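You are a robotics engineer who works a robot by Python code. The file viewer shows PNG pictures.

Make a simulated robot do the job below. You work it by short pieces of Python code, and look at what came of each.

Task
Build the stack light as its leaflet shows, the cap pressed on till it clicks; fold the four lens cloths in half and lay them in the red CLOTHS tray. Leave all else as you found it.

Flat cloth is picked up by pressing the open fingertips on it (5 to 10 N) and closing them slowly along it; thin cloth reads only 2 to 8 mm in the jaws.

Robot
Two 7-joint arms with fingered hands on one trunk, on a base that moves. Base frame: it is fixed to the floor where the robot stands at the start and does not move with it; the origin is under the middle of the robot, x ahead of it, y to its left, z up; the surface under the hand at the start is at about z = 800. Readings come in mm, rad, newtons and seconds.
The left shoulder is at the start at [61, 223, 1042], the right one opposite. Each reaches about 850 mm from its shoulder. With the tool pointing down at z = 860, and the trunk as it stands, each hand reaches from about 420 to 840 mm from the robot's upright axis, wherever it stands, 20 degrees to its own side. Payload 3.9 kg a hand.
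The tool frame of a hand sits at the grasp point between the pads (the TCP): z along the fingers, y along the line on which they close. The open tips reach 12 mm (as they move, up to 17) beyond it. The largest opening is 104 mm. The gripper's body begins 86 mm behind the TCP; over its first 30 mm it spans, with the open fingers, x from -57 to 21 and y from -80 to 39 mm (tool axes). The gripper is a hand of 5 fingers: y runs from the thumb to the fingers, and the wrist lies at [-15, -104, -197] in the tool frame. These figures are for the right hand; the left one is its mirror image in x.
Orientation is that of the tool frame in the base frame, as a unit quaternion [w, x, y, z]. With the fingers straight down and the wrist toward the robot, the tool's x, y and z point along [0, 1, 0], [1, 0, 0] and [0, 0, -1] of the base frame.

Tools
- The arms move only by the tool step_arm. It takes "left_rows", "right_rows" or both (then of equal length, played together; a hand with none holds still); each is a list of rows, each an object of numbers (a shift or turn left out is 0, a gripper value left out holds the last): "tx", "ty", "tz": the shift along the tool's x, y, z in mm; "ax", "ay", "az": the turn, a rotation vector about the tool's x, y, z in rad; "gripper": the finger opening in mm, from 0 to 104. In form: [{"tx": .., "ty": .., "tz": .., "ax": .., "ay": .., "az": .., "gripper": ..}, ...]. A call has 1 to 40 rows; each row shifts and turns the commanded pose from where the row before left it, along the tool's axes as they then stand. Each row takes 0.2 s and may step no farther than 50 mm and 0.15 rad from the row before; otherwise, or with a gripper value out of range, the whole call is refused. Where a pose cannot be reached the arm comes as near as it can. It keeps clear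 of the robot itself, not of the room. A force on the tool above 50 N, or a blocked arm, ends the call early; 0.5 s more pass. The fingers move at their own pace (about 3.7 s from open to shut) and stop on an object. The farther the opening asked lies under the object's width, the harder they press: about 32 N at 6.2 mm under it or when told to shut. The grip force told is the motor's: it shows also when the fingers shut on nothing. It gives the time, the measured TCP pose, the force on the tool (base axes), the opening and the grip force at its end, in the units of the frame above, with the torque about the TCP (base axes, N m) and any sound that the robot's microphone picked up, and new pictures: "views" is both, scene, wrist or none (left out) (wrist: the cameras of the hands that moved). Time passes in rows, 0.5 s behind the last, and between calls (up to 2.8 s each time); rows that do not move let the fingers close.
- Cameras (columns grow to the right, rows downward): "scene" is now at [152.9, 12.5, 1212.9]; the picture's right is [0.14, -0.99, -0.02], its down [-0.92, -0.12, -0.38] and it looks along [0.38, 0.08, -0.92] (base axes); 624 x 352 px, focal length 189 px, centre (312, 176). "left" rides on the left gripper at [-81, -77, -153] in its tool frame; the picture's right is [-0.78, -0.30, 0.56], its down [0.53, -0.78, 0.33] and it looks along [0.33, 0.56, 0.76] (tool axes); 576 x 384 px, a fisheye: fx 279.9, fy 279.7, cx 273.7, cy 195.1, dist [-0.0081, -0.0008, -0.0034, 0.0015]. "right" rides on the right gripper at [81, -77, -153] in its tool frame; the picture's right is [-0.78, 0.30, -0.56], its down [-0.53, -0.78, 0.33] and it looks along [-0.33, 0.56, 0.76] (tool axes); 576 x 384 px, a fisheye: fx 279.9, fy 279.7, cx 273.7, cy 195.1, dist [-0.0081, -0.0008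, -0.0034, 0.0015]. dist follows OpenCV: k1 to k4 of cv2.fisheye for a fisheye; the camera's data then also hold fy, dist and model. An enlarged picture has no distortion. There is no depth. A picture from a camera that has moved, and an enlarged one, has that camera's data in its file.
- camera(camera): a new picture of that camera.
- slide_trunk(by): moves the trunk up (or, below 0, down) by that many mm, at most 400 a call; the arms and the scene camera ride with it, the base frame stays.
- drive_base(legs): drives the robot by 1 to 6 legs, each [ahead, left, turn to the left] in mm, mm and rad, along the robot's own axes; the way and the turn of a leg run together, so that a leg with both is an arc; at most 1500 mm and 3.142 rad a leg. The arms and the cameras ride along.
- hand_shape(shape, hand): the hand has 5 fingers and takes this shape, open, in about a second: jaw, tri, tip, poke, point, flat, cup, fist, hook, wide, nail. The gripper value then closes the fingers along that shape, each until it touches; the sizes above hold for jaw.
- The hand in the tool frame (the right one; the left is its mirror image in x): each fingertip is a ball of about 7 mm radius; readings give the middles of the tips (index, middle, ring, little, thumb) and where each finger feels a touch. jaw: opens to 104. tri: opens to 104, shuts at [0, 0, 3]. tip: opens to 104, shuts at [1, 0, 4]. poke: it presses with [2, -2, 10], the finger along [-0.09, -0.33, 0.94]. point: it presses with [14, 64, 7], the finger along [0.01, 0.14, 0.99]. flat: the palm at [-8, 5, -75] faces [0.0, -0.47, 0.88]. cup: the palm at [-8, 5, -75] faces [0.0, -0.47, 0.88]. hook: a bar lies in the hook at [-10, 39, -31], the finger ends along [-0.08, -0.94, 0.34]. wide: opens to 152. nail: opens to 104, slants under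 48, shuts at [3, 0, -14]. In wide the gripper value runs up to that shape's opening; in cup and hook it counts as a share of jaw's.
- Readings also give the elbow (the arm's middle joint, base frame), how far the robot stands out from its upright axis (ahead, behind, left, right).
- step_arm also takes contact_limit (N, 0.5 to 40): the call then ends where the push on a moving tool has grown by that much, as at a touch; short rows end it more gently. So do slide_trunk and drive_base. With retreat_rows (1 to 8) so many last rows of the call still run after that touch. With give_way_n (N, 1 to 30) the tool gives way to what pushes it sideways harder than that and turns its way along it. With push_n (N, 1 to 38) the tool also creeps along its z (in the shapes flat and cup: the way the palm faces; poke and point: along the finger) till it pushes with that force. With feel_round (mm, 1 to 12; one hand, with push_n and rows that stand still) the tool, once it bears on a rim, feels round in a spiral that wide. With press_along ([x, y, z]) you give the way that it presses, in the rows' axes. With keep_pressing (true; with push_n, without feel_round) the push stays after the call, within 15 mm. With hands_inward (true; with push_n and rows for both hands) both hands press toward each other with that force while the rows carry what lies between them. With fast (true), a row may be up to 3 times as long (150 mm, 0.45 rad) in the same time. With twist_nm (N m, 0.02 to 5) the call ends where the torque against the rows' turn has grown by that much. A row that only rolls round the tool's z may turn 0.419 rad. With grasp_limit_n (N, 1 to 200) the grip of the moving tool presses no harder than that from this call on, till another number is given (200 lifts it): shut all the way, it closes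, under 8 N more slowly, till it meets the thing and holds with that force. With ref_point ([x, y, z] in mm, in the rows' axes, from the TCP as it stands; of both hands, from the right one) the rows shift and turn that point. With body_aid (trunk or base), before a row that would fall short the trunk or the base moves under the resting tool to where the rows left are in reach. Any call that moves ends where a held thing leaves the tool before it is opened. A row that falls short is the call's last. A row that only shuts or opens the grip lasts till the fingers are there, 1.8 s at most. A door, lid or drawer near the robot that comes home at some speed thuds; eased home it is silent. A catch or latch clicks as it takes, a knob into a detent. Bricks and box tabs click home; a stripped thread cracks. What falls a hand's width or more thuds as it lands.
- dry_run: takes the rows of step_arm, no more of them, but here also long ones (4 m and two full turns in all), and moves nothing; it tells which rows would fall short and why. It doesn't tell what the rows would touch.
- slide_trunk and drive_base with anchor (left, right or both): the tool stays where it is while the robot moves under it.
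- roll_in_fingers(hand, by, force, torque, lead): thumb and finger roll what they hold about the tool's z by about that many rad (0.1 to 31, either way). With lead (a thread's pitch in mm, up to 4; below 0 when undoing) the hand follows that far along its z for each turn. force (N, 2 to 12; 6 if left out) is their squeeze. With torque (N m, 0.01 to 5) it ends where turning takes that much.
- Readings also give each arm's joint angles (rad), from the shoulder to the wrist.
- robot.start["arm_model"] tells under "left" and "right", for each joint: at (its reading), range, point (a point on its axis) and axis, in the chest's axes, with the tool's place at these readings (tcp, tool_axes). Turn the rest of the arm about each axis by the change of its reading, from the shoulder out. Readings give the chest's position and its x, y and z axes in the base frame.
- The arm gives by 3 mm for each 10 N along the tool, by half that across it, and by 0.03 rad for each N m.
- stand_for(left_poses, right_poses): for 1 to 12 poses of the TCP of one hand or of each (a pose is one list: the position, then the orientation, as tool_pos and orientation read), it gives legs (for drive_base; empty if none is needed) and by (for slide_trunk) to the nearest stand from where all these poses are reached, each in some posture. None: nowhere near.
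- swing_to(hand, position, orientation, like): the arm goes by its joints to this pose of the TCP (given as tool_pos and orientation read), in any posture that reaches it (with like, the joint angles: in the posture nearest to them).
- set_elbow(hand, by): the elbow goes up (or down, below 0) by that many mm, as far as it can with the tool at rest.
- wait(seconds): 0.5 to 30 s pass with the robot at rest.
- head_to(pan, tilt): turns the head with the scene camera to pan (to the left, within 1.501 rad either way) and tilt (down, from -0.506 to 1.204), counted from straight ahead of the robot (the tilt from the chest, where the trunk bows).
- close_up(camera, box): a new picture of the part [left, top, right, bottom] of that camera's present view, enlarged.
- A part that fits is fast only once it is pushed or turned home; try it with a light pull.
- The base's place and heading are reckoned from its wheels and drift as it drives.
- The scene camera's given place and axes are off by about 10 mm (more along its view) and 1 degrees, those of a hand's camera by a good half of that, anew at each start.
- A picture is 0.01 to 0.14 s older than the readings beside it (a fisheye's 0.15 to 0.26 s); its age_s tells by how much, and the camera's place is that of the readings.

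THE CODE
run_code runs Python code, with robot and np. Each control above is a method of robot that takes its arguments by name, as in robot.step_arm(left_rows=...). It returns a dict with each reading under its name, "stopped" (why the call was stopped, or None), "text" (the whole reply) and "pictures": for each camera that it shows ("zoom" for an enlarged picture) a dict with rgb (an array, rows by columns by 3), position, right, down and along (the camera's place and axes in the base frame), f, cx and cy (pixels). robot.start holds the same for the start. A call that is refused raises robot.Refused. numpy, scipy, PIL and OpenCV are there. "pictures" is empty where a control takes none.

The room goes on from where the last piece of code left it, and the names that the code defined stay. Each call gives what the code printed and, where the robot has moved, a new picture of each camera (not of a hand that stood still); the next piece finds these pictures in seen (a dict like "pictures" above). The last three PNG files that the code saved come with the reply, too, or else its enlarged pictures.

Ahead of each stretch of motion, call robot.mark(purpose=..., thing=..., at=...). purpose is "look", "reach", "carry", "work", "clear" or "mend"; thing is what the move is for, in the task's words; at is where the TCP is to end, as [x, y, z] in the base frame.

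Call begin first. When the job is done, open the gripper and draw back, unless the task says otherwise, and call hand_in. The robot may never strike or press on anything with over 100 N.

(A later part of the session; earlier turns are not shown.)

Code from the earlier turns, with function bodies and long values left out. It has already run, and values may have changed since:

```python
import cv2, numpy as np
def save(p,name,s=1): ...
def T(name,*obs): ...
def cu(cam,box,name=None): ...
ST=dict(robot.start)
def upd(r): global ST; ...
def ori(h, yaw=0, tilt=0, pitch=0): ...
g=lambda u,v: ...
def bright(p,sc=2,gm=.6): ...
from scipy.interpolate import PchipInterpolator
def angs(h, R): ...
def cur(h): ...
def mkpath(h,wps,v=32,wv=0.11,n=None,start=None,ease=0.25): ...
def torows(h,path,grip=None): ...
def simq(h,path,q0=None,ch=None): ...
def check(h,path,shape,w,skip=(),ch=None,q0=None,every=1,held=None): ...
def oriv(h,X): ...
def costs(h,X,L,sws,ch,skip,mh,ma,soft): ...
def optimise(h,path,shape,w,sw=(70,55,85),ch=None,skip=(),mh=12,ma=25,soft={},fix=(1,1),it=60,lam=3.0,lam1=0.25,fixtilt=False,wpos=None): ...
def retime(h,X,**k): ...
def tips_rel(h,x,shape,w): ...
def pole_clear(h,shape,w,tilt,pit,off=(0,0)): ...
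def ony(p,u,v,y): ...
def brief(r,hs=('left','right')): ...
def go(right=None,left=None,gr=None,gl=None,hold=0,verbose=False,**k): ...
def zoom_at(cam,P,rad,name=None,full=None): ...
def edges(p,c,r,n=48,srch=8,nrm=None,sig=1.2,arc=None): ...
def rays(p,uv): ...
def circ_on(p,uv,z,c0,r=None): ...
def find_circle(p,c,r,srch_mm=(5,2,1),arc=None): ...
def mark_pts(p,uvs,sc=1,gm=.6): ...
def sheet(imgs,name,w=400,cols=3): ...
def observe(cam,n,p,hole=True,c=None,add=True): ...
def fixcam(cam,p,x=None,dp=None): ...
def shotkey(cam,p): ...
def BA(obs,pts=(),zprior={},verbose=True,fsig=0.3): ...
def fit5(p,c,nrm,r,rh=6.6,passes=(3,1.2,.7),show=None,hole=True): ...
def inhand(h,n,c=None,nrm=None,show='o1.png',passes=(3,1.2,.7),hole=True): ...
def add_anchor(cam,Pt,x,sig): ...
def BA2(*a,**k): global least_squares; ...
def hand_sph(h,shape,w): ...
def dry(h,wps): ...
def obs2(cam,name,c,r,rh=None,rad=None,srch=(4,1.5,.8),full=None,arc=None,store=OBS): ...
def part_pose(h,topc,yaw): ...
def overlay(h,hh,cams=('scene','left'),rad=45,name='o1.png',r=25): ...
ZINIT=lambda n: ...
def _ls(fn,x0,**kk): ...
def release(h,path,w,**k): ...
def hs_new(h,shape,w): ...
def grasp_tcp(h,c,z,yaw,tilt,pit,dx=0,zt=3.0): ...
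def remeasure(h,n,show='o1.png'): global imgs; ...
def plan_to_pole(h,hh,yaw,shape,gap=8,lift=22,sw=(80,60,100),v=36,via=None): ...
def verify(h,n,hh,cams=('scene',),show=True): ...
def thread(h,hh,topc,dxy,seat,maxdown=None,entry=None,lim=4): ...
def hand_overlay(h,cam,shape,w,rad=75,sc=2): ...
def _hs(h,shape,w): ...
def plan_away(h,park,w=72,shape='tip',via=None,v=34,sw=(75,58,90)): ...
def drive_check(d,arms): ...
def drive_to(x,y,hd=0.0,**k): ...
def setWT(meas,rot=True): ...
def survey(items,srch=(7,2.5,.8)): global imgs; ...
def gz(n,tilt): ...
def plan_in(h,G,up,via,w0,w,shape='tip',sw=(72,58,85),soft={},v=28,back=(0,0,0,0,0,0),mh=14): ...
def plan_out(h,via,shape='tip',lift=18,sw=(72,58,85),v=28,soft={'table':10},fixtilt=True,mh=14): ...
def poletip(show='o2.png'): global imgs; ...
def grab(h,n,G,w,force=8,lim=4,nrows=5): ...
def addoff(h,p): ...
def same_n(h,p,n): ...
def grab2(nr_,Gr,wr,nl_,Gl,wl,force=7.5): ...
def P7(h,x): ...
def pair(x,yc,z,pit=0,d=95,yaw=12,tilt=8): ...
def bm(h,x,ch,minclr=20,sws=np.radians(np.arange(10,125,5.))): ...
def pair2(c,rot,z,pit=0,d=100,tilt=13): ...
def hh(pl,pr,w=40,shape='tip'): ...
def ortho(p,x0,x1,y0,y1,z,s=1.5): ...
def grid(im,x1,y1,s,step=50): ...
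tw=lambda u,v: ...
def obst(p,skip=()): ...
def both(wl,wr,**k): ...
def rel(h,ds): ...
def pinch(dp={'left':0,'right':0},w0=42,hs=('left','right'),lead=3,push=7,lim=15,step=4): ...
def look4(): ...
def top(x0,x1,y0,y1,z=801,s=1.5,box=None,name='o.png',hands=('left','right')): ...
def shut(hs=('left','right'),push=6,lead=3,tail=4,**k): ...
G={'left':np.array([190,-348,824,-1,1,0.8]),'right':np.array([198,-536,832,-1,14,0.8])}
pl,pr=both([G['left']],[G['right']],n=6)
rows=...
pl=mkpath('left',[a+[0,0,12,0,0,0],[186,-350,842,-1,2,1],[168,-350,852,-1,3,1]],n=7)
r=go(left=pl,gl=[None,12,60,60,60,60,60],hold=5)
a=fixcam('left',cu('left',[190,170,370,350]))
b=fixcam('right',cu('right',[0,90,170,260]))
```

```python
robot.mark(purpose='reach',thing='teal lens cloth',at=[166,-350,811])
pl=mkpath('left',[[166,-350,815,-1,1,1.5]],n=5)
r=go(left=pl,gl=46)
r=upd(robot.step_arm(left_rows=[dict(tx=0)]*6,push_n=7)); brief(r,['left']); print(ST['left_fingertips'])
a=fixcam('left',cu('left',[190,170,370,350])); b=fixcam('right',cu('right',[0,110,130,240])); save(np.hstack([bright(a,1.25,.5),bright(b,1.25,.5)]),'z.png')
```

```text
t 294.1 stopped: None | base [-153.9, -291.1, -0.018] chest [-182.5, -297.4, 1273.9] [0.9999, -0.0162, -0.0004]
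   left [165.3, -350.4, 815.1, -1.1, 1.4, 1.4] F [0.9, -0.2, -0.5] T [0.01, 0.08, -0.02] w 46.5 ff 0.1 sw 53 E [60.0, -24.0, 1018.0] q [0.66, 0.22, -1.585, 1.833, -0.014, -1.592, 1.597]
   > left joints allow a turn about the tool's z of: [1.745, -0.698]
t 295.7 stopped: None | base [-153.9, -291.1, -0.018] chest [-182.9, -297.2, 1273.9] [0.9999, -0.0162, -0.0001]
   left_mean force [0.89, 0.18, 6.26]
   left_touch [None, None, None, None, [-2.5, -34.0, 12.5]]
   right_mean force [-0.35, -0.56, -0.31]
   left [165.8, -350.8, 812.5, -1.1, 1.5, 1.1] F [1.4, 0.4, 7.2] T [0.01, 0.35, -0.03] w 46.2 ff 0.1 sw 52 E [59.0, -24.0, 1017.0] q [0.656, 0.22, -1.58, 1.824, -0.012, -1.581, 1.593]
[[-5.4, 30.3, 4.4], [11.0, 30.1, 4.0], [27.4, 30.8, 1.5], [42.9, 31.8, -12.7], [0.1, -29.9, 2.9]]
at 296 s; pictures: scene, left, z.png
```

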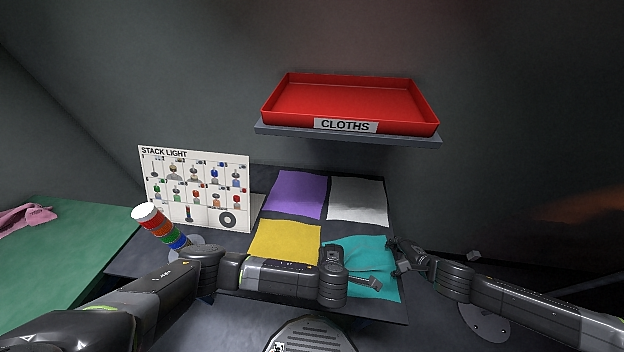

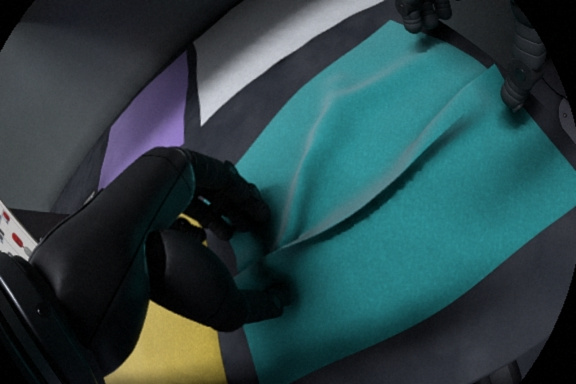

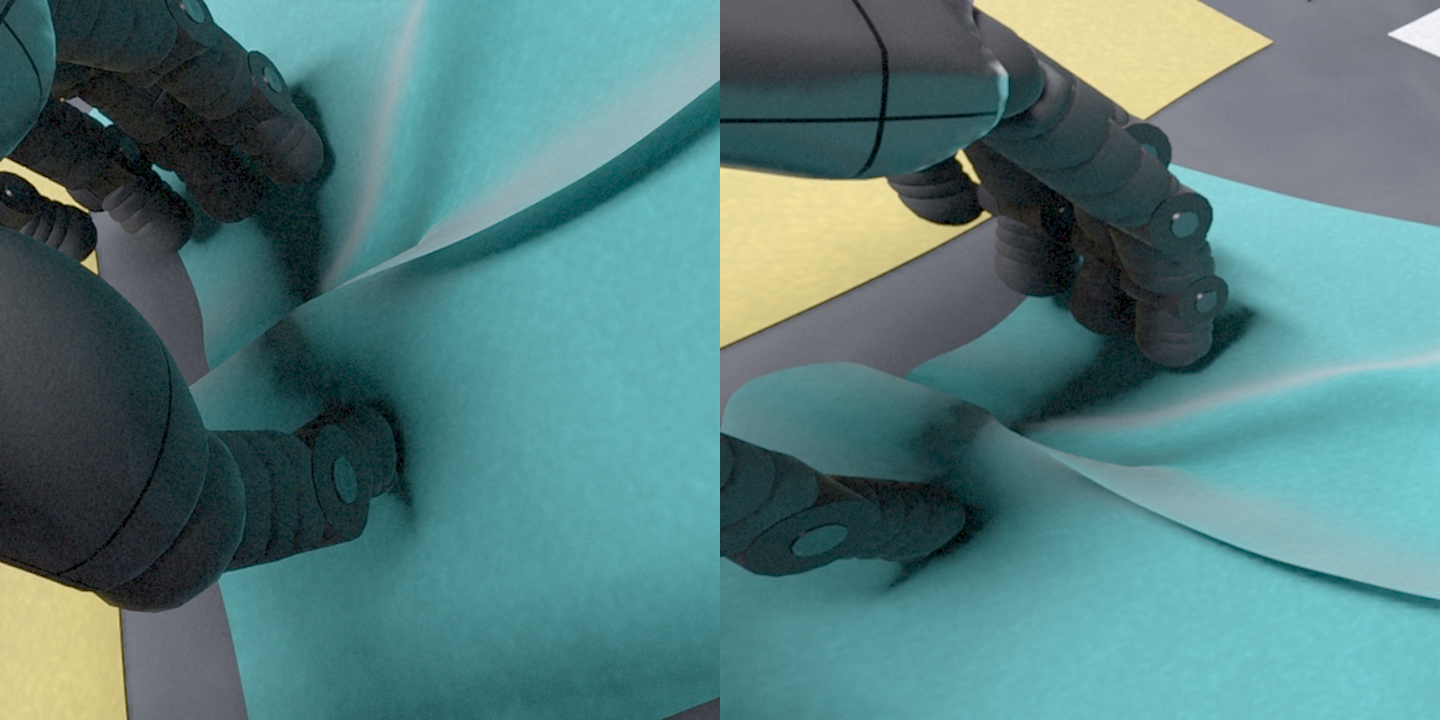

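```python
robot.mark(purpose='work',thing='teal lens cloth',at=[146,-350,811])
ws=[46,46]+list(np.arange(43,0,-3.))+[0,0,0,0]
ds=[[-(46-w)/2,0,0,0,0,-1.2*min(1,(i+1)/2)] for i,w in enumerate(ws)]
r=go(left=rel('left',ds),gl=ws,push_n=7); print(ST['left_fingertips'])
a=fixcam('left',cu('left',[190,170,370,350])); b=fixcam('right',cu('right',[0,120,130,250])); save(np.hstack([bright(a,1.25,.5),bright(b,1.25,.5)]),'z.png'); ps=top(20,340,-600,-280)
```

```text
t 300.5 stopped: None | base [-153.9, -291.0, -0.018] chest [-182.9, -297.1, 1274.0] [0.9999, -0.0161, -0.0001]
   left_mean force [3.38, 1.82, 9.13]
   right_mean force [-0.53, -0.86, -0.34]
   left [145.1, -349.6, 812.4, -0.3, 1.2, 0.7] F [2.9, 3.7, 9.7] T [-0.05, -0.11, 0.05] w 4.6 ff 31.4 sw 50 E [50.0, -25.0, 1010.0] q [0.62, 0.215, -1.592, 1.861, -0.044, -1.634, 1.611]
   > left joints allow a turn about the tool's z of: [1.745, -0.698]
[[-6.3, 12.8, 5.6], [11.5, 9.6, 3.0], [27.9, 5.8, -0.2], [43.3, 7.7, -11.5], [-3.9, 1.2, -1.2]]
at 301 s; pictures: scene, left, z.png, o.png
```

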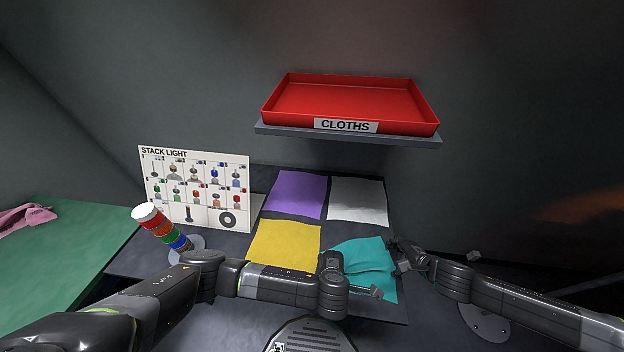

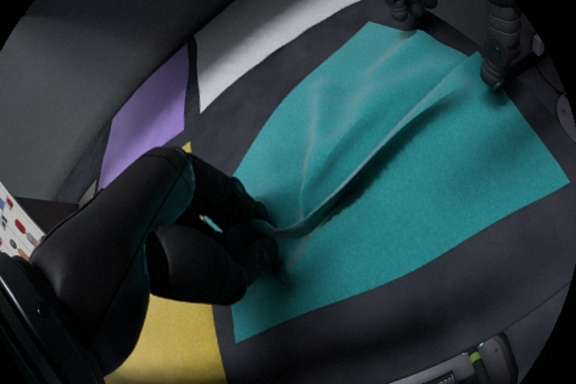

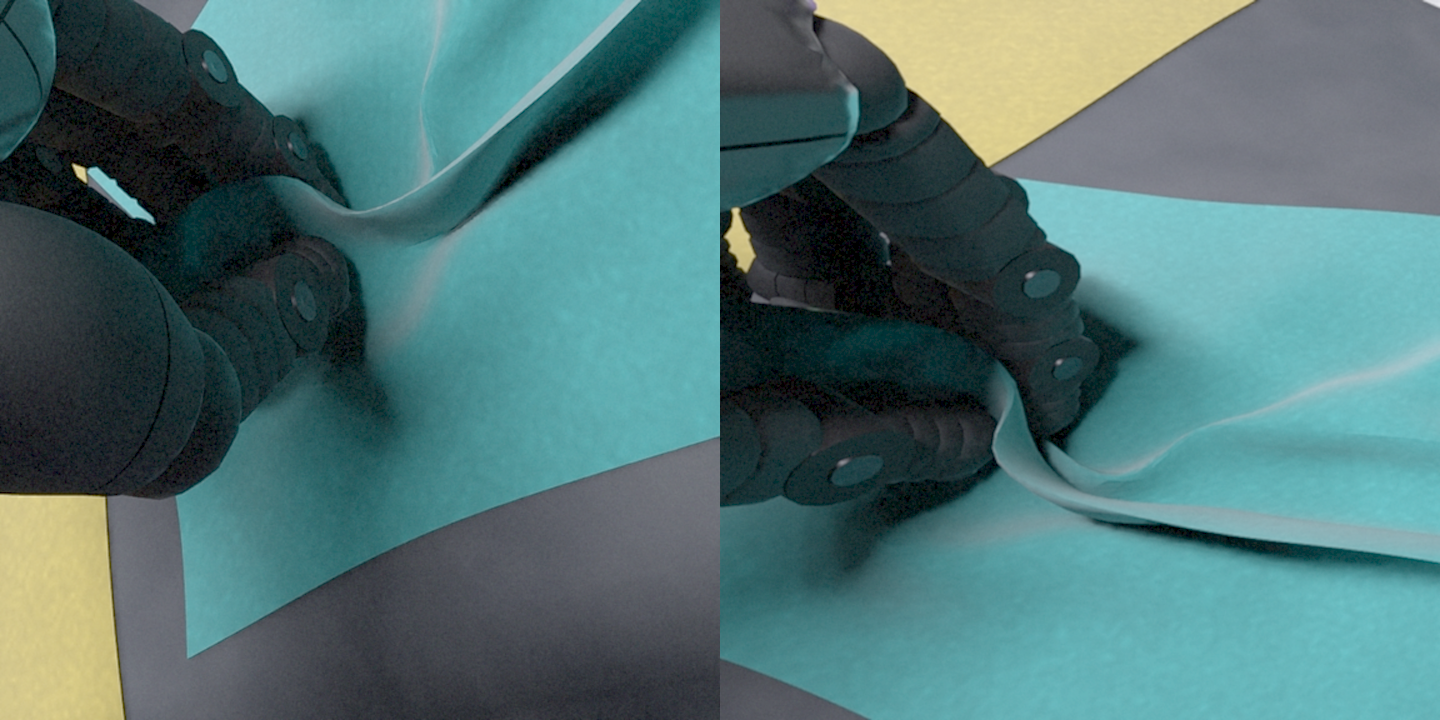

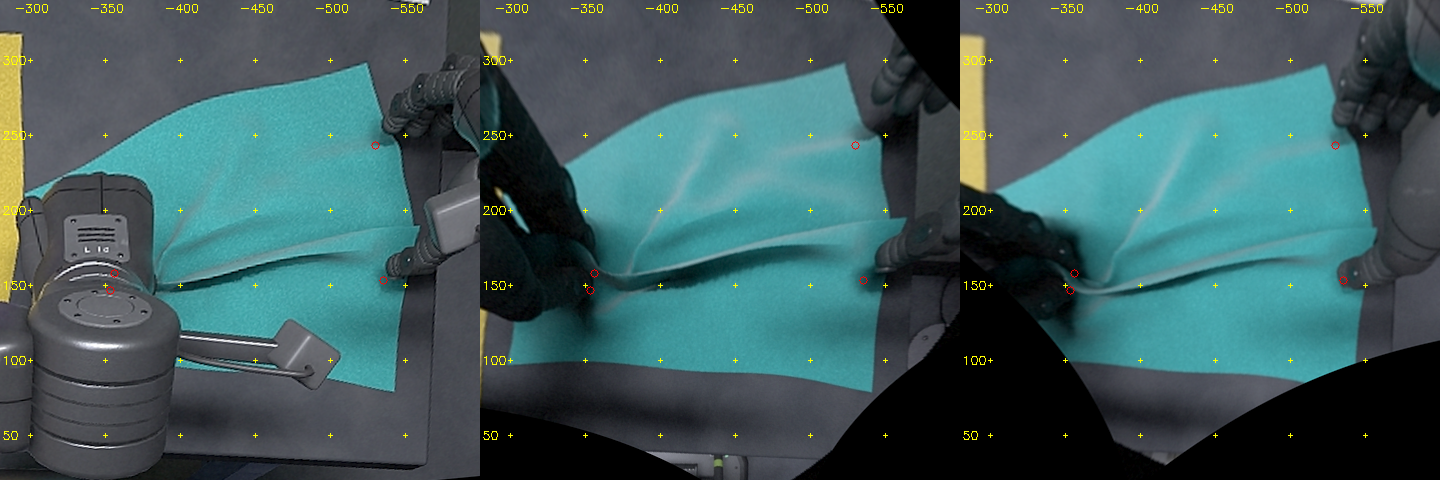

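```python
robot.mark(purpose='reach',thing='teal lens cloth',at=[193,-520,812])
a=cur('left')
pl,pr=both([a+[0,0,6,0,4,0],a+[2,0,11,-3,14,0]],[[197,-529,830,4,8,0.5],[194,-521,816,9,1,0]],n=9); print(hh(pl,pr,46,'jaw'))
r=go(left=pl,right=pr,gr=48); print(ST['left_fingertips'],ST['right_fingertips'])
ps=top(20,340,-600,-280)
a=fixcam('right',cu('right',[200,170,380,350])); b=fixcam('right',cu('right',[0,100,130,230])); save(np.hstack([bright(a,1.25,.5),bright(b,1.25,.5)]),'z.png')
```

```text
[33. 32. 29. 27. 26. 25. 24. 25. 26. 27.]
t 302.8 stopped: None | base [-153.9, -291.0, -0.018] chest [-182.4, -296.6, 1273.9] [0.9999, -0.0162, -0.0005]
   right [194.3, -521.3, 816.4, 9.1, 1.1, 0.1] F [-0.8, -0.5, -0.2] T [0.09, -0.12, 0.01] w 47.6 ff 0.0 sw 94 E [-37.0, -798.0, 1140.0] q [0.695, 1.066, -1.508, 2.073, 0.145, -0.894, 1.333]
   left [144.6, -349.7, 819.8, -3.8, 15.3, 0.2] F [0.5, -0.2, -0.6] T [-0.01, 0.03, -0.01] w 2.3 ff 32.0 sw 52 E [35.0, 27.0, 1015.0] q [0.586, 0.38, -1.548, 1.969, -0.059, -1.342, 1.672]
   > left joints allow a turn about the tool's z of: [6.283, -1.047]
   > right joints allow a turn about the tool's z of: [1.92, -0.873]
[[-6.2, 14.1, 5.3], [11.2, 8.6, 3.4], [27.9, 3.4, -0.1], [43.1, 4.7, -12.4], [-3.9, 1.2, -1.2]] [[5.9, 30.3, 3.7], [-10.4, 31.5, 3.7], [-27.8, 32.3, 0.0], [-42.6, 33.3, -12.4], [0.1, -32.3, 2.9]]
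at 303 s; pictures: scene, right, left, o.png, z.png
```

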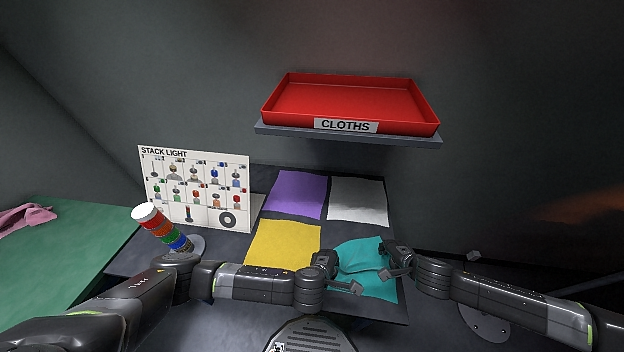

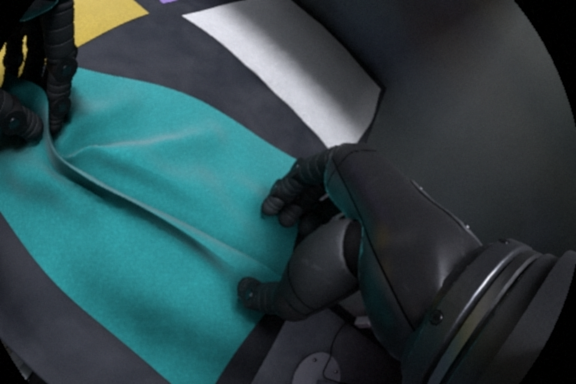

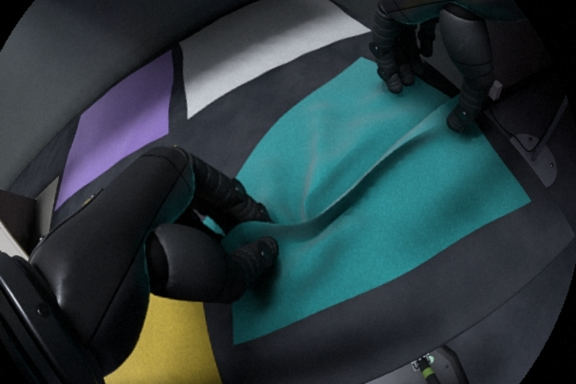

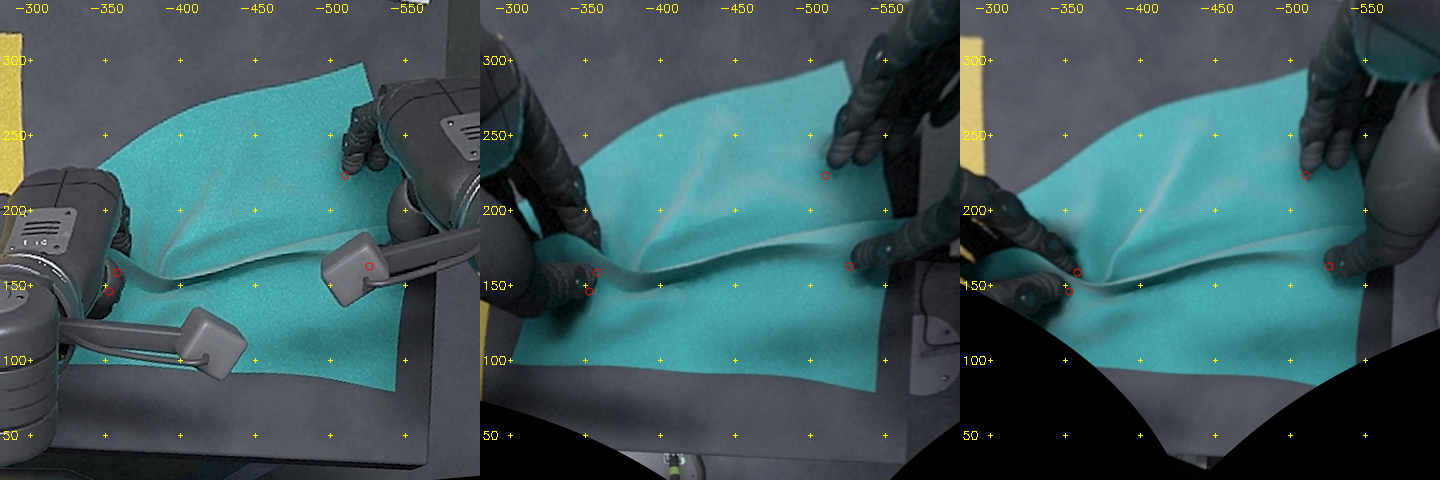

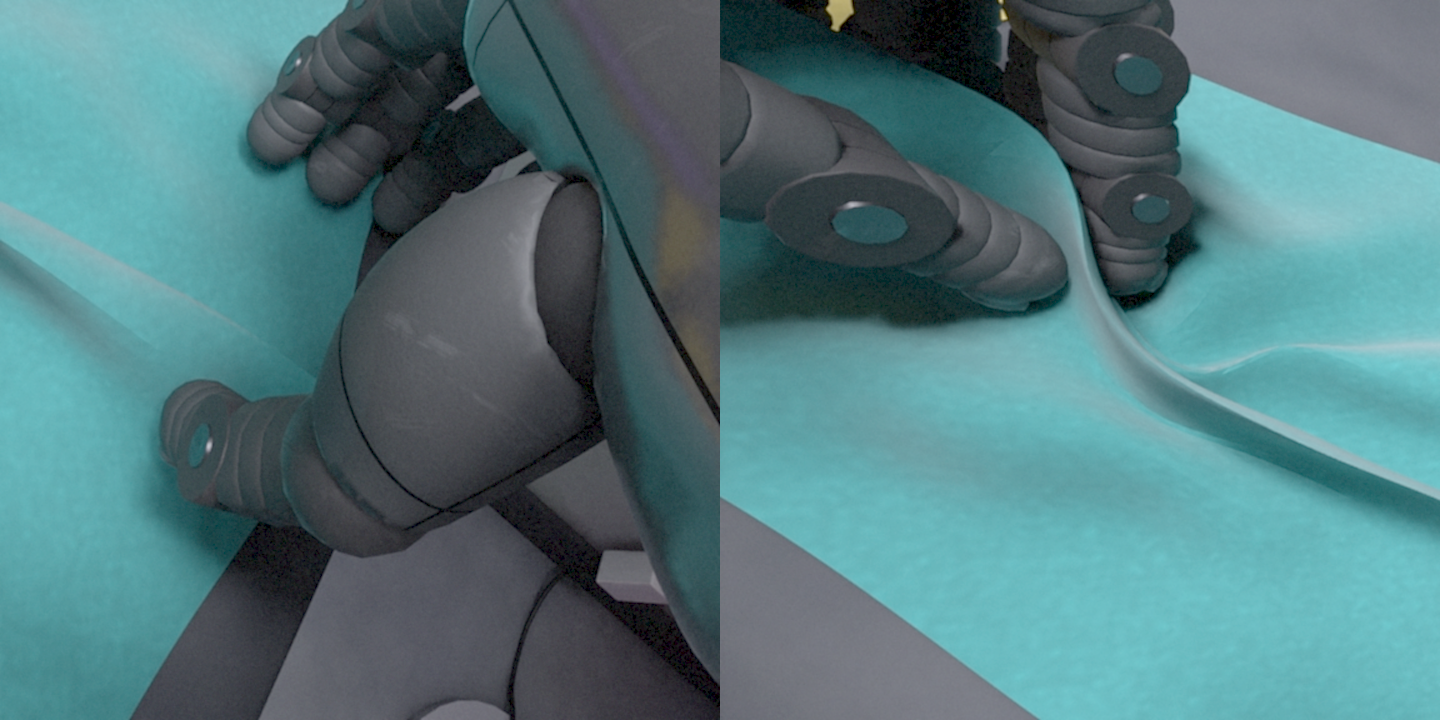

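```python
def sweep(h,w0,lead=4,push=7,step=3.,k=0.5,dp=-0.4,tail=3,**kw):
    "close with the thumb at rest: the hand draws back by k*(closed width)"
    ws=[w0]*lead+list(np.arange(w0-step,1.5,-step))+[0]*(1+tail); a={}
    for hh_ in([h] if isinstance(h,str) else h):
        y=np.radians(cur(hh_)[3]); ds=[[-(w0-w)*k*np.cos(y),-(w0-w)*k*np.sin(y),0,0,0,dp*(w0-w)/w0] for w in ws]
        a[hh_]=rel(hh_,ds); a['g'+hh_[0]]=ws
    return go(**a,push_n=push,**kw)
r=go(right=mkpath('right',[[189,-521,815,9,1,0.4]],n=3,ease=0),gr=56)
robot.mark(purpose='work',thing='teal lens cloth',at=[162,-525,812])
r=sweep('right',56); print(ST['right_fingertips'])
ps=top(20,340,-600,-280)
a=fixcam('right',cu('right',[200,170,380,350])); b=fixcam('left',cu('left',[380,50,510,180])); save(np.hstack([bright(a,1.25,.5),bright(b,1.25,.5)]),'z.png')
```

```text
t 303.8 stopped: None | base [-153.9, -291.1, -0.018] chest [-182.5, -296.8, 1273.9] [0.9999, -0.0162, -0.0004]
   right [188.4, -520.8, 814.2, 9.1, 1.1, 0.1] F [-0.6, -0.8, 0.0] T [0.13, -0.08, 0.04] w 54.3 ff 0.1 sw 94 E [-40.0, -798.0, 1139.0] q [0.677, 1.07, -1.508, 2.08, 0.124, -0.897, 1.346]
   > right joints allow a turn about the tool's z of: [1.92, -0.873]
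t 309.5 stopped: None | base [-153.9, -291.0, -0.018] chest [-182.9, -296.2, 1273.9] [0.9999, -0.016, -0.0001]
   left_mean force [0.77, 0.05, -0.98]
   right_mean force [3.25, -1.9, 8.22]
   right [163.9, -523.7, 812.9, 9.1, 0.9, 0.4] F [2.8, -0.4, 8.4] T [0.18, -0.19, 0.06] w 2.5 ff 32.0 sw 96 E [-55.0, -804.0, 1141.0] q [0.613, 1.107, -1.503, 2.136, 0.04, -0.913, 1.389]
   > right joints allow a turn about the tool's z of: [1.396, -0.873]
[[5.3, 12.4, 5.0], [-11.4, 9.1, 4.5], [-28.3, 4.3, 0.1], [-43.4, 5.7, -12.1], [2.0, 0.8, -1.0]]
at 310 s; pictures: scene, right, o.png, z.png
```

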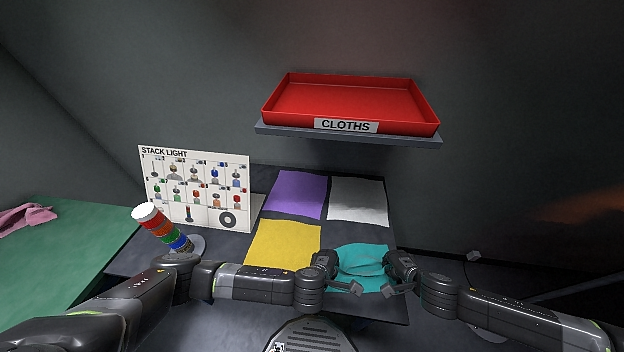

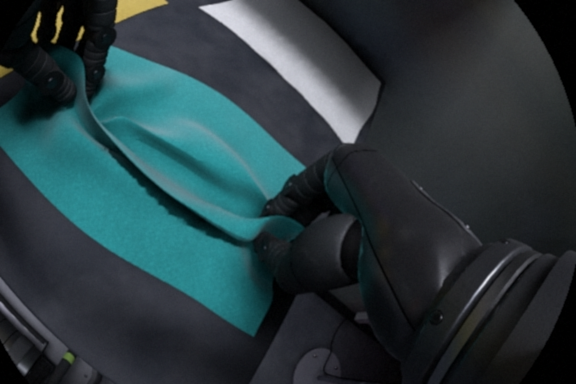

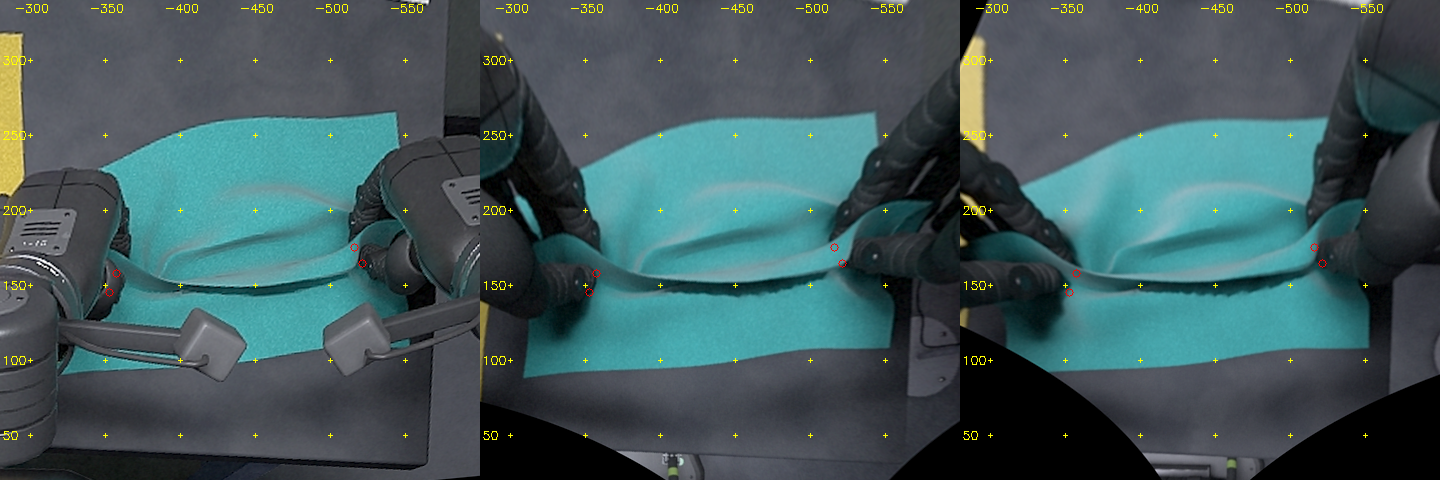

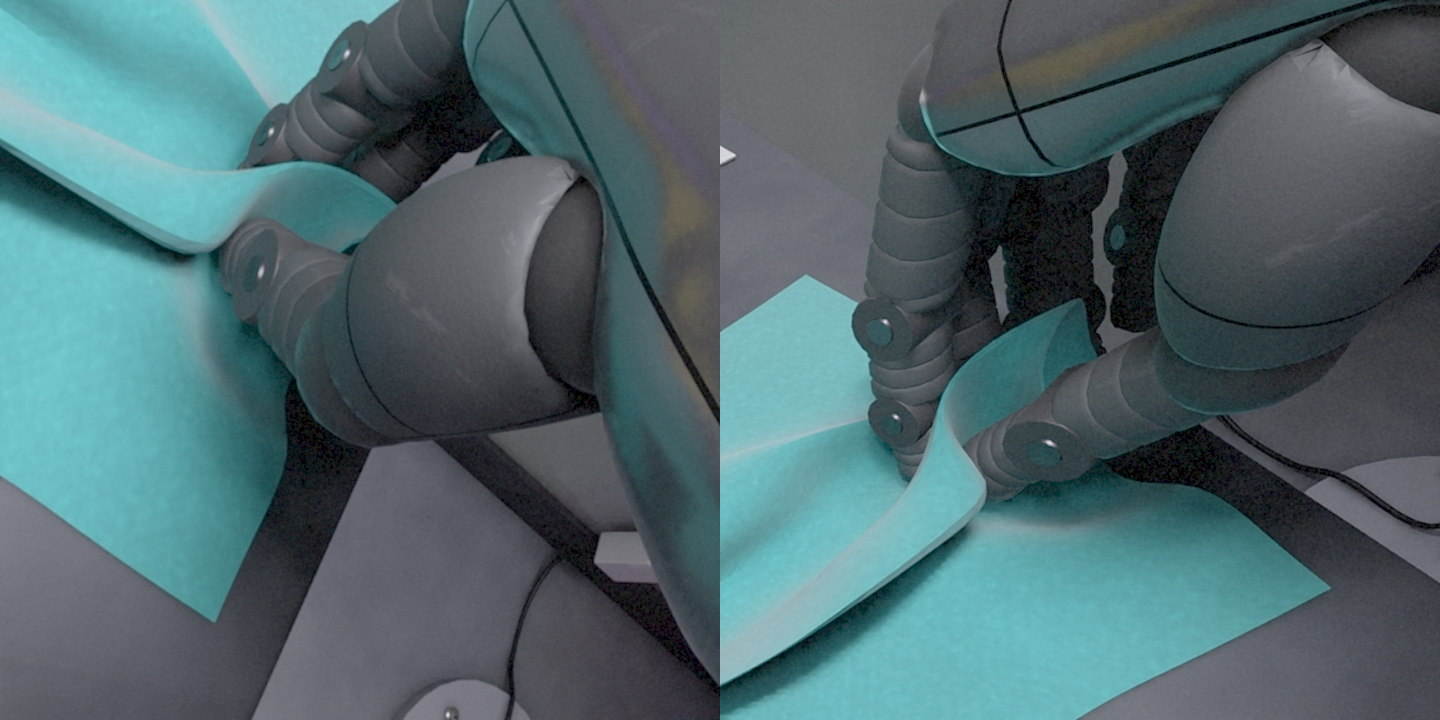

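```python
robot.mark(purpose='work',thing='teal lens cloth',at=[200,-525,960])
H=pair2((205,-436),0,965,0,89,15); a=cur('left'); b=cur('right')
pl,pr=both([a+[3,0,22,0,0,0],[175,-348,900,0,15,0],H['left']],[b+[1,0,26,-2,4,0],[180,-525,900,1,14,0],H['right']],v=22)
print(hh(pl,pr,4,'jaw')); Ql=check('left',pl,'jaw',4,every=4); Qr=check('right',pr,'jaw',4,every=4)
t=robot.dry_run(left_rows=torows('left',pl),right_rows=torows('right',pr))['text'].split('\n')[0]; print(t)
if t.startswith('every'):
    r=go(left=pl,right=pr,hold=2)
    c=cu('scene',[290,200,450,310]); save(bright(c,2),'z.png')
```

```text
[21. 23. 26. 31. 35. 39. 40. 41. 42. 42. 42.]
0 [144, -349, 820, -4, 15, 0] table:5 leaf:259 | sw 52 arm table:148 base:125 base:100 | j4 0.55
4 [162, -349, 876, -1, 15, 0] table:61 shelf:257 | sw 53 arm table:140 base:115 base:98 | j4 0.44
8 [197, -347, 946, 0, 15, 0] table:132 shelf:188 | sw 55 arm table:138 base:106 base:107 | j6 0.38
10 [205, -347, 965, 0, 15, 0] table:150 shelf:168 | sw 55 arm table:141 base:104 base:112 | j6 0.36
0 [164, -524, 813, 9, 1, 0] table:1 shelf:275 | sw 95 arm table:169 table:169 table:169 | j4 0.38
4 [171, -524, 872, 3, 11, 0] table:59 shelf:241 | sw 98 arm table:222 table:222 table:222 | j4 0.27
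8 [197, -525, 946, 0, 15, 0] table:132 shelf:181 | sw 94 arm shelf:202 shelf:202 shelf:202 | j4 0.19
10 [205, -525, 965, 0, 15, 0] table:150 shelf:164 | sw 93 arm shelf:189 shelf:189 shelf:189 | j4 0.18
every row is in reach
t 312.1 stopped: None | base [-153.9, -291.1, -0.018] chest [-182.2, -297.1, 1274.1] [0.9999, -0.0162, -0.0007]
   left_mean force [0.77, 0.13, -0.6]
   right_mean force [-0.46, -0.11, -0.51]
   right [203.6, -525.9, 960.4, 0.2, 14.9, -0.5] F [-0.4, -0.1, -0.5] T [0.07, -0.1, 0.01] w 0.0 ff 32.1 sw 93 E [-70.0, -832.0, 1212.0] q [0.862, 1.312, -1.306, 2.332, 0.618, -0.901, 1.333]
   left [206.4, -347.8, 964.7, -0.3, 14.9, -0.2] F [0.8, 0.1, -0.8] T [-0.07, 0.05, -0.06] w 2.3 ff 32.1 sw 55 E [98.0, 9.0, 1063.0] q [0.822, 0.323, -1.299, 2.129, 0.29, -1.656, 1.55]
   > left joints allow a turn about the tool's z of: [1.396, -1.396]
   > right joints allow a turn about the tool's z of: [1.92, -0.524]
at 312 s; pictures: scene, right, left, z.png
```

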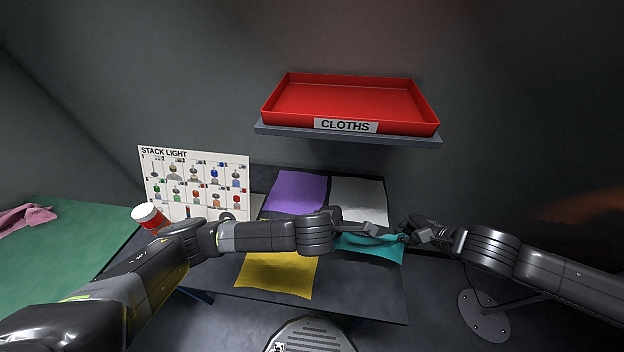

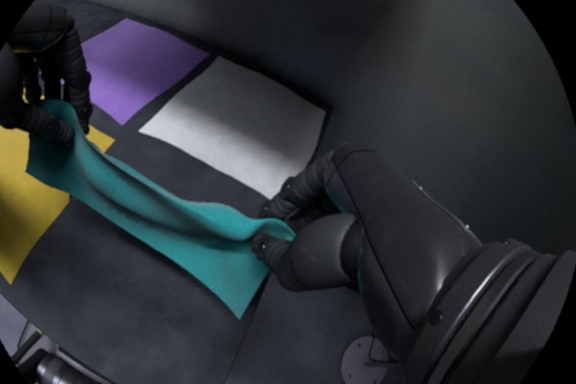

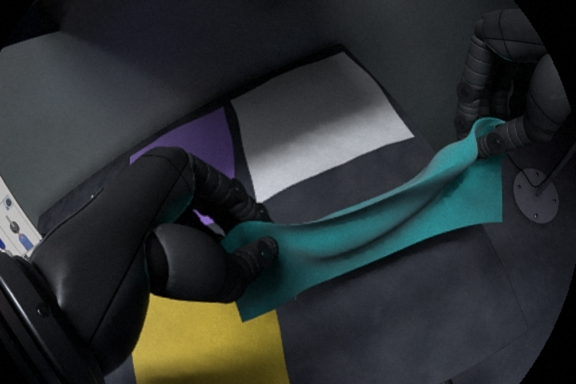

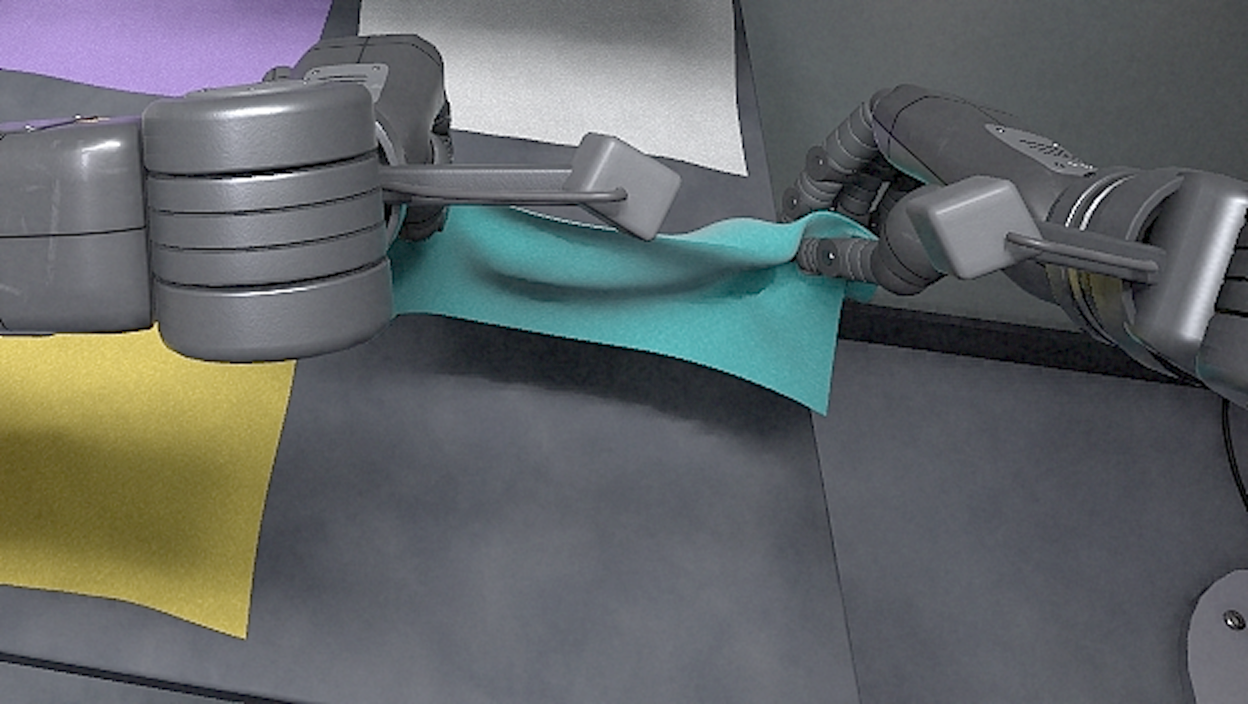

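```python
L=fixcam('left',robot.camera(camera='left')['pictures']['left']); Rr=fixcam('right',robot.camera(camera='right')['pictures']['right']); cf=fixcam('scene',c)
T('NR',(Rr,(240,319)),(L,(502,221)),(cf,g(826,415))); T('NL',(L,(241,321)),(Rr,(26,171)))
a=fixcam('left',cu('left',[400,90,550,240])); b=fixcam('right',cu('right',[0,80,140,220])); save(np.hstack([bright(a,1.25,.5),bright(b,1.25,.5)]),'z.png')
a2=fixcam('left',cu('left',[190,180,350,340])); b2=fixcam('right',cu('right',[180,170,340,330])); save(np.hstack([bright(a2,1.25,.5),bright(b2,1.25,.5)]),'z2.png')
```

```text
NR [ 158. -538.  900.] [0.3 0.5 0.4]
NL [ 179. -296.  912.] [0.1 0.1]
at 312 s; pictures: z.png, z2.png
```

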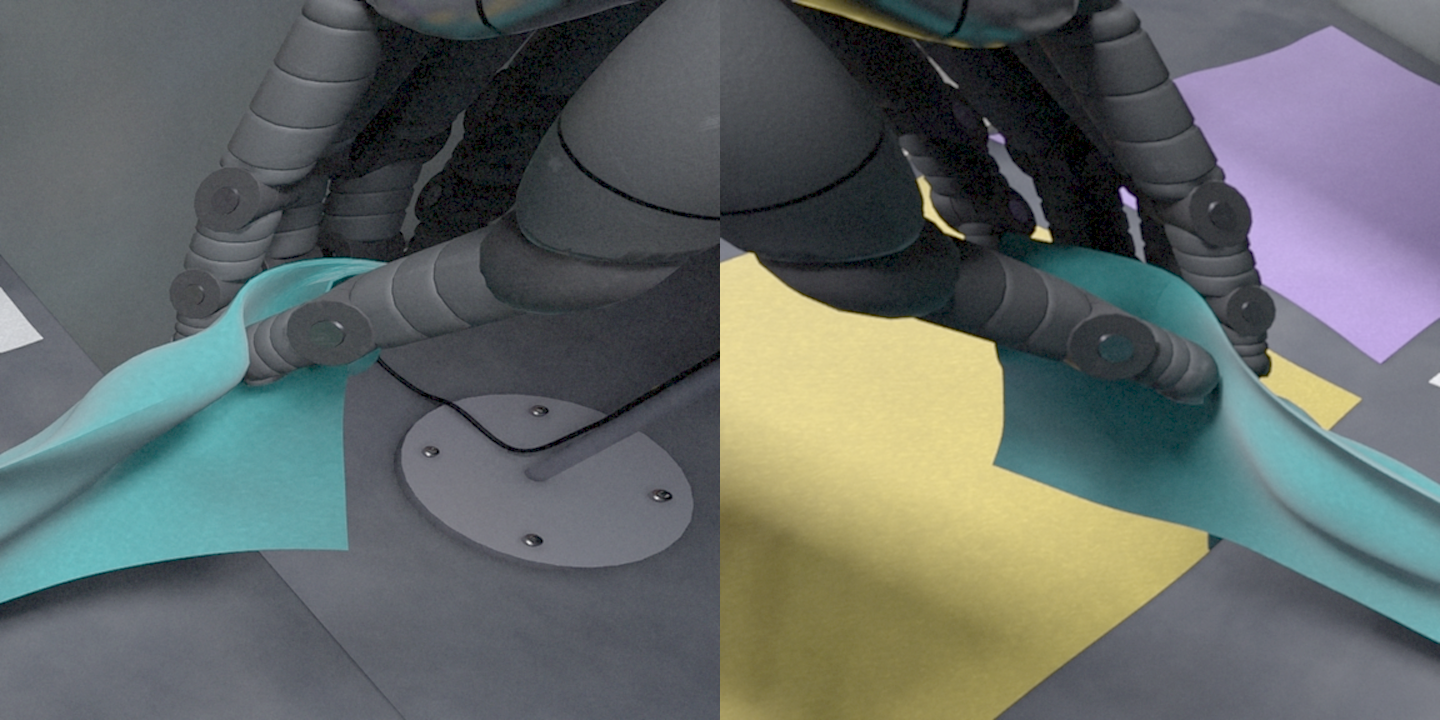

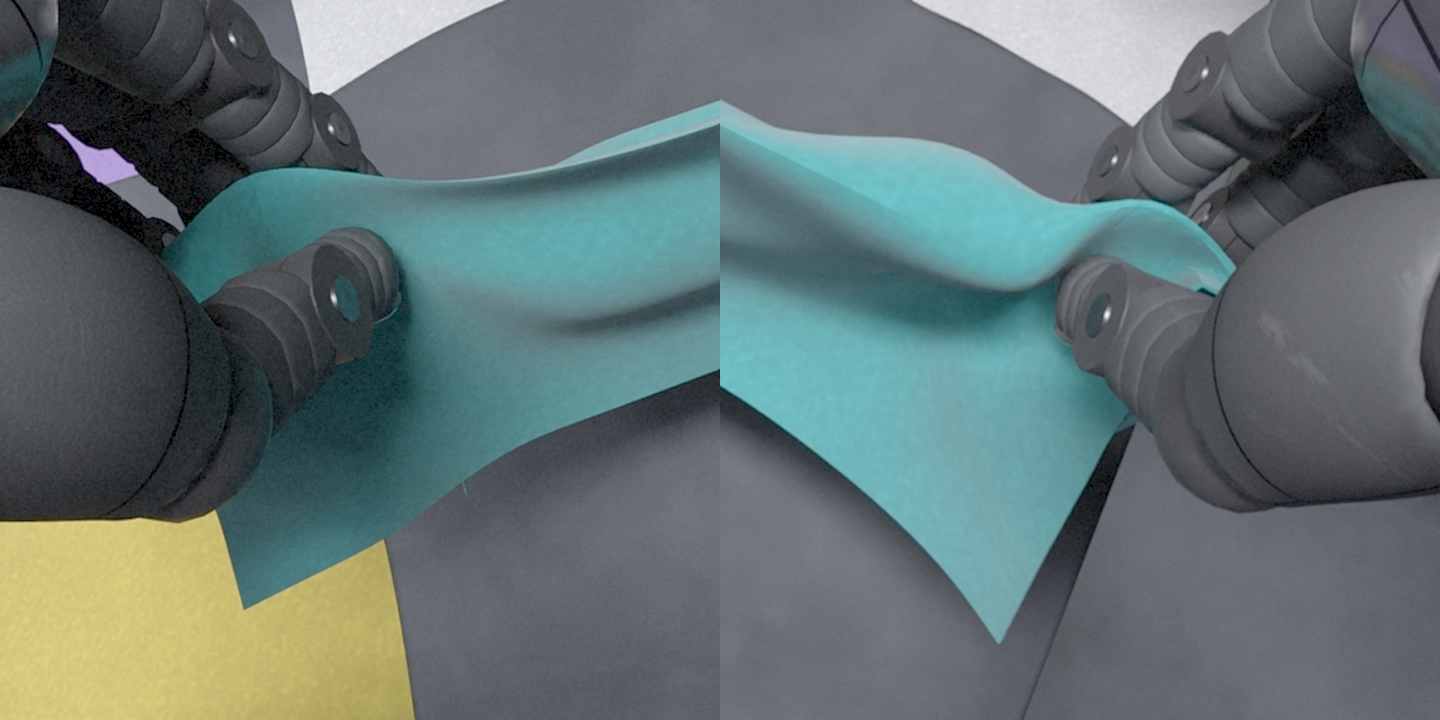

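```python
h_=lambda u,v:((u+.5)/1.25-.5,(v+.5)/1.25-.5)
P=T('FL',(a2,h_(465,497)),(b,h_(1209-720,549)))
for h in('left','right'):
    x=cur(h); R=ori(h,*x[3:]); tp=np.array(ST[h+'_fingertips']); print(h,(x[:3]+R@((tp[0]+tp[1])/4+tp[4]/2)).round())
```

```text
FL [ 188. -338.  874.] [0.1 0.1]
left [ 213. -349.  963.]
right [ 208. -525.  958.]
at 312 s; pictures: none, as the robot has not moved
```

```python
def pp(W,d=89,v=36,n=None,start=None,ease=0.25):
    "W: [x,yc,z,pitch,(tilt),(rot)] for the pair"
    wl=[];wr=[]
    for w in W:
        P=pair2(w[:2],w[5] if len(w)>5 else 0,w[2],w[3],d,w[4] if len(w)>4 else 15); wl.append(P['left']); wr.append(P['right'])
    sl,sr=start if start is not None else (cur('left'),cur('right'))
    # one timing for both
    Wl=np.array([sl]+wl); Wr=np.array([sr]+wr)
    seg=np.maximum.reduce([np.linalg.norm(np.diff(X[:,:3],axis=0),axis=1)/v for X in(Wl,Wr)]+[np.radians(np.linalg.norm(np.diff(X[:,3:],axis=0),axis=1))/0.11 for X in(Wl,Wr)])+1e-3
    s_=np.r_[0,np.cumsum(seg)]; n=n or max(2,int(np.ceil(s_[-1]/(1-ease))))
    u=np.linspace(0,1,401); vel=np.minimum(1,np.minimum(u,1-u)/max(ease,1e-6)+0.12); c=np.r_[0,np.cumsum((vel[1:]+vel[:-1])/2)]; c/=c[-1]
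    t=np.interp(np.linspace(0,1,n+1),u,c)*s_[-1]
    F=lambda X:(PchipInterpolator(s_,X)(t) if len(X)>2 else X[0]+np.outer(t/s_[-1],X[1]-X[0]))
    return F(Wl),F(Wr)
def chk2(pl,pr,w=4,every=3,q=(None,None),dry=True):
    Ql=check('left',pl,'jaw',w,every=every,q0=q[0]); Qr=check('right',pr,'jaw',w,every=every,q0=q[1]); print('hands',hh(pl,pr,np.max(w),'jaw').min())
    t=''
    if dry: t=robot.dry_run(left_rows=torows('left',pl),right_rows=torows('right',pr))['text'].split('\n')[0]; print(t)
    return Ql[-1],Qr[-1],t.startswith('every')
pl,pr=pp([[252,-405,1035,4],[272,-375,1135,12],[275,-355,1255,20],[295,-347,1355,30],[390,-345,1388,42],[520,-345,1372,45,15,-2],[590,-345,1335,45,15,-2.3]],ease=0.18)
ql,qr,ok=chk2(pl,pr); print(len(pl))
pl2,pr2=pp([[575,-345,1302,45,15,-2.3],[545,-344,1268,38,15,-2.3],[512,-342,1243,28,15,-2.3]],v=12,start=(pl[-1],pr[-1]))
_=chk2(pl2,pr2,q=(ql,qr),dry=False)
```

```text
0 [206, -348, 965, 0, 15, 0] table:150 shelf:167 | sw 55 arm table:142 base:105 base:112 | j6 0.36
3 [231, -332, 995, 0, 15, 1] shelf:129 rim:152 | sw 57 arm table:152 base:91 base:113 | j6 0.36
6 [263, -302, 1074, 0, 15, 7] shelf:51 rim:72 | sw 59 arm base:144 base:77 base:134 | j6 0.30
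9 [273, -279, 1171, 0, 15, 14] shelf:18 rim:27 | sw 60 arm base:135 base:95 base:174 | j6 0.20
12 [276, -265, 1270, 0, 15, 21] rim:47 shelf:60 | sw 60 arm shelf:144 base:142 rim:219 | j6 0.11
15 [300, -258, 1360, 0, 15, 31] rim:97 shelf:131 | sw 61 arm shelf:119 shelf:180 rim:247 | j6 0.16
18 [399, -256, 1388, 0, 15, 42] rim:118 shelf:151 | sw 60 arm shelf:128 rim:162 rim:198 | j6 0.53
21 [499, -256, 1377, -2, 15, 45] rim:123 wall:128 | sw 58 arm rim:86 rim:107 rim:133 | j2 0.78
24 [575, -256, 1348, -2, 15, 45] wall:51 rim:90 | sw 56 arm rim:45 rim:61 rim:85 | j2 0.69
26 [594, -256, 1335, -2, 15, 45] wall:32 rim:69 | sw 56 arm rim:32 rim:47 rim:70 | j2 0.66
0 [204, -526, 960, 0, 15, -1] table:146 shelf:166 | sw 92 arm shelf:190 shelf:190 shelf:190 | j4 0.19
3 [230, -511, 993, 0, 15, 1] shelf:127 rim:151 | sw 88 arm shelf:163 shelf:163 shelf:163 | j4 0.20
6 [263, -480, 1075, 0, 15, 7] shelf:45 rim:67 | sw 80 arm shelf:150 shelf:150 shelf:150 | j4 0.18
9 [273, -457, 1171, 0, 15, 14] shelf:9 rim:19 | sw 76 arm rim:179 rim:179 rim:179 | j4 0.15
12 [276, -443, 1270, 0, 15, 21] rim:38 shelf:53 | sw 72 arm shelf:191 rim:221 rim:227 | j4 0.20
15 [300, -436, 1360, 0, 15, 31] rim:94 shelf:129 | sw 70 arm shelf:178 rim:238 rim:262 | j4 0.32
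18 [399, -434, 1388, 0, 15, 42] rim:119 shelf:151 | sw 69 arm rim:146 rim:182 rim:199 | j4 0.57
21 [493, -434, 1377, -2, 15, 45] rim:123 wall:129 | sw 68 arm rim:93 rim:120 rim:141 | j4 0.89
24 [568, -434, 1348, -2, 15, 45] wall:55 rim:90 | sw 67 arm rim:47 rim:69 rim:93 | j2 0.89
26 [586, -434, 1335, -2, 15, 45] wall:36 rim:69 | sw 67 arm rim:34 rim:54 rim:78 | j2 0.86
hands 42.0
every row is in reach
27
0 [594, -256, 1335, -2, 15, 45] wall:32 rim:69 | sw 56 arm rim:32 rim:47 rim:70 | j2 0.66
3 [587, -256, 1318, -2, 15, 45] wall:39 rim:58 | sw 56 arm rim:22 rim:36 rim:57 | j2 0.68
6 [570, -256, 1290, -2, 15, 44] rim:46 shelf:53 | sw 56 arm rim:13 rim:24 rim:40 | j2 0.72
9 [547, -255, 1267, -2, 15, 38] shelf:30 rim:43 | sw 57 arm rim:18 rim:28 rim:44 | j2 0.75
12 [523, -254, 1248, -2, 15, 30] shelf:12 rim:41 | sw 57 arm rim:28 rim:38 rim:52 | j2 0.77
14 [516, -253, 1243, -2, 15, 28] shelf:7 rim:40 | sw 57 arm rim:31 rim:41 rim:56 | j2 0.78
0 [586, -434, 1335, -2, 15, 45] wall:36 rim:69 | sw 67 arm rim:34 rim:54 rim:78 | j2 0.86
3 [580, -434, 1318, -2, 15, 45] wall:43 rim:58 | sw 67 arm rim:24 rim:44 rim:64 | j2 0.88
6 [563, -434, 1290, -2, 15, 44] rim:46 shelf:53 | sw 67 arm rim:15 rim:30 rim:48 | j2 0.93
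9 [540, -433, 1267, -2, 15, 38] shelf:30 rim:43 | sw 68 arm rim:21 rim:35 rim:49 | j2 0.96
12 [516, -431, 1248, -2, 15, 30] shelf:12 rim:41 | sw 69 arm rim:30 rim:44 rim:55 | j2 0.98
14 [508, -431, 1243, -2, 15, 28] shelf:7 rim:40 | sw 69 arm rim:33 rim:48 rim:58 | j6 0.97
hands 42.0
at 312 s; pictures: scene
```

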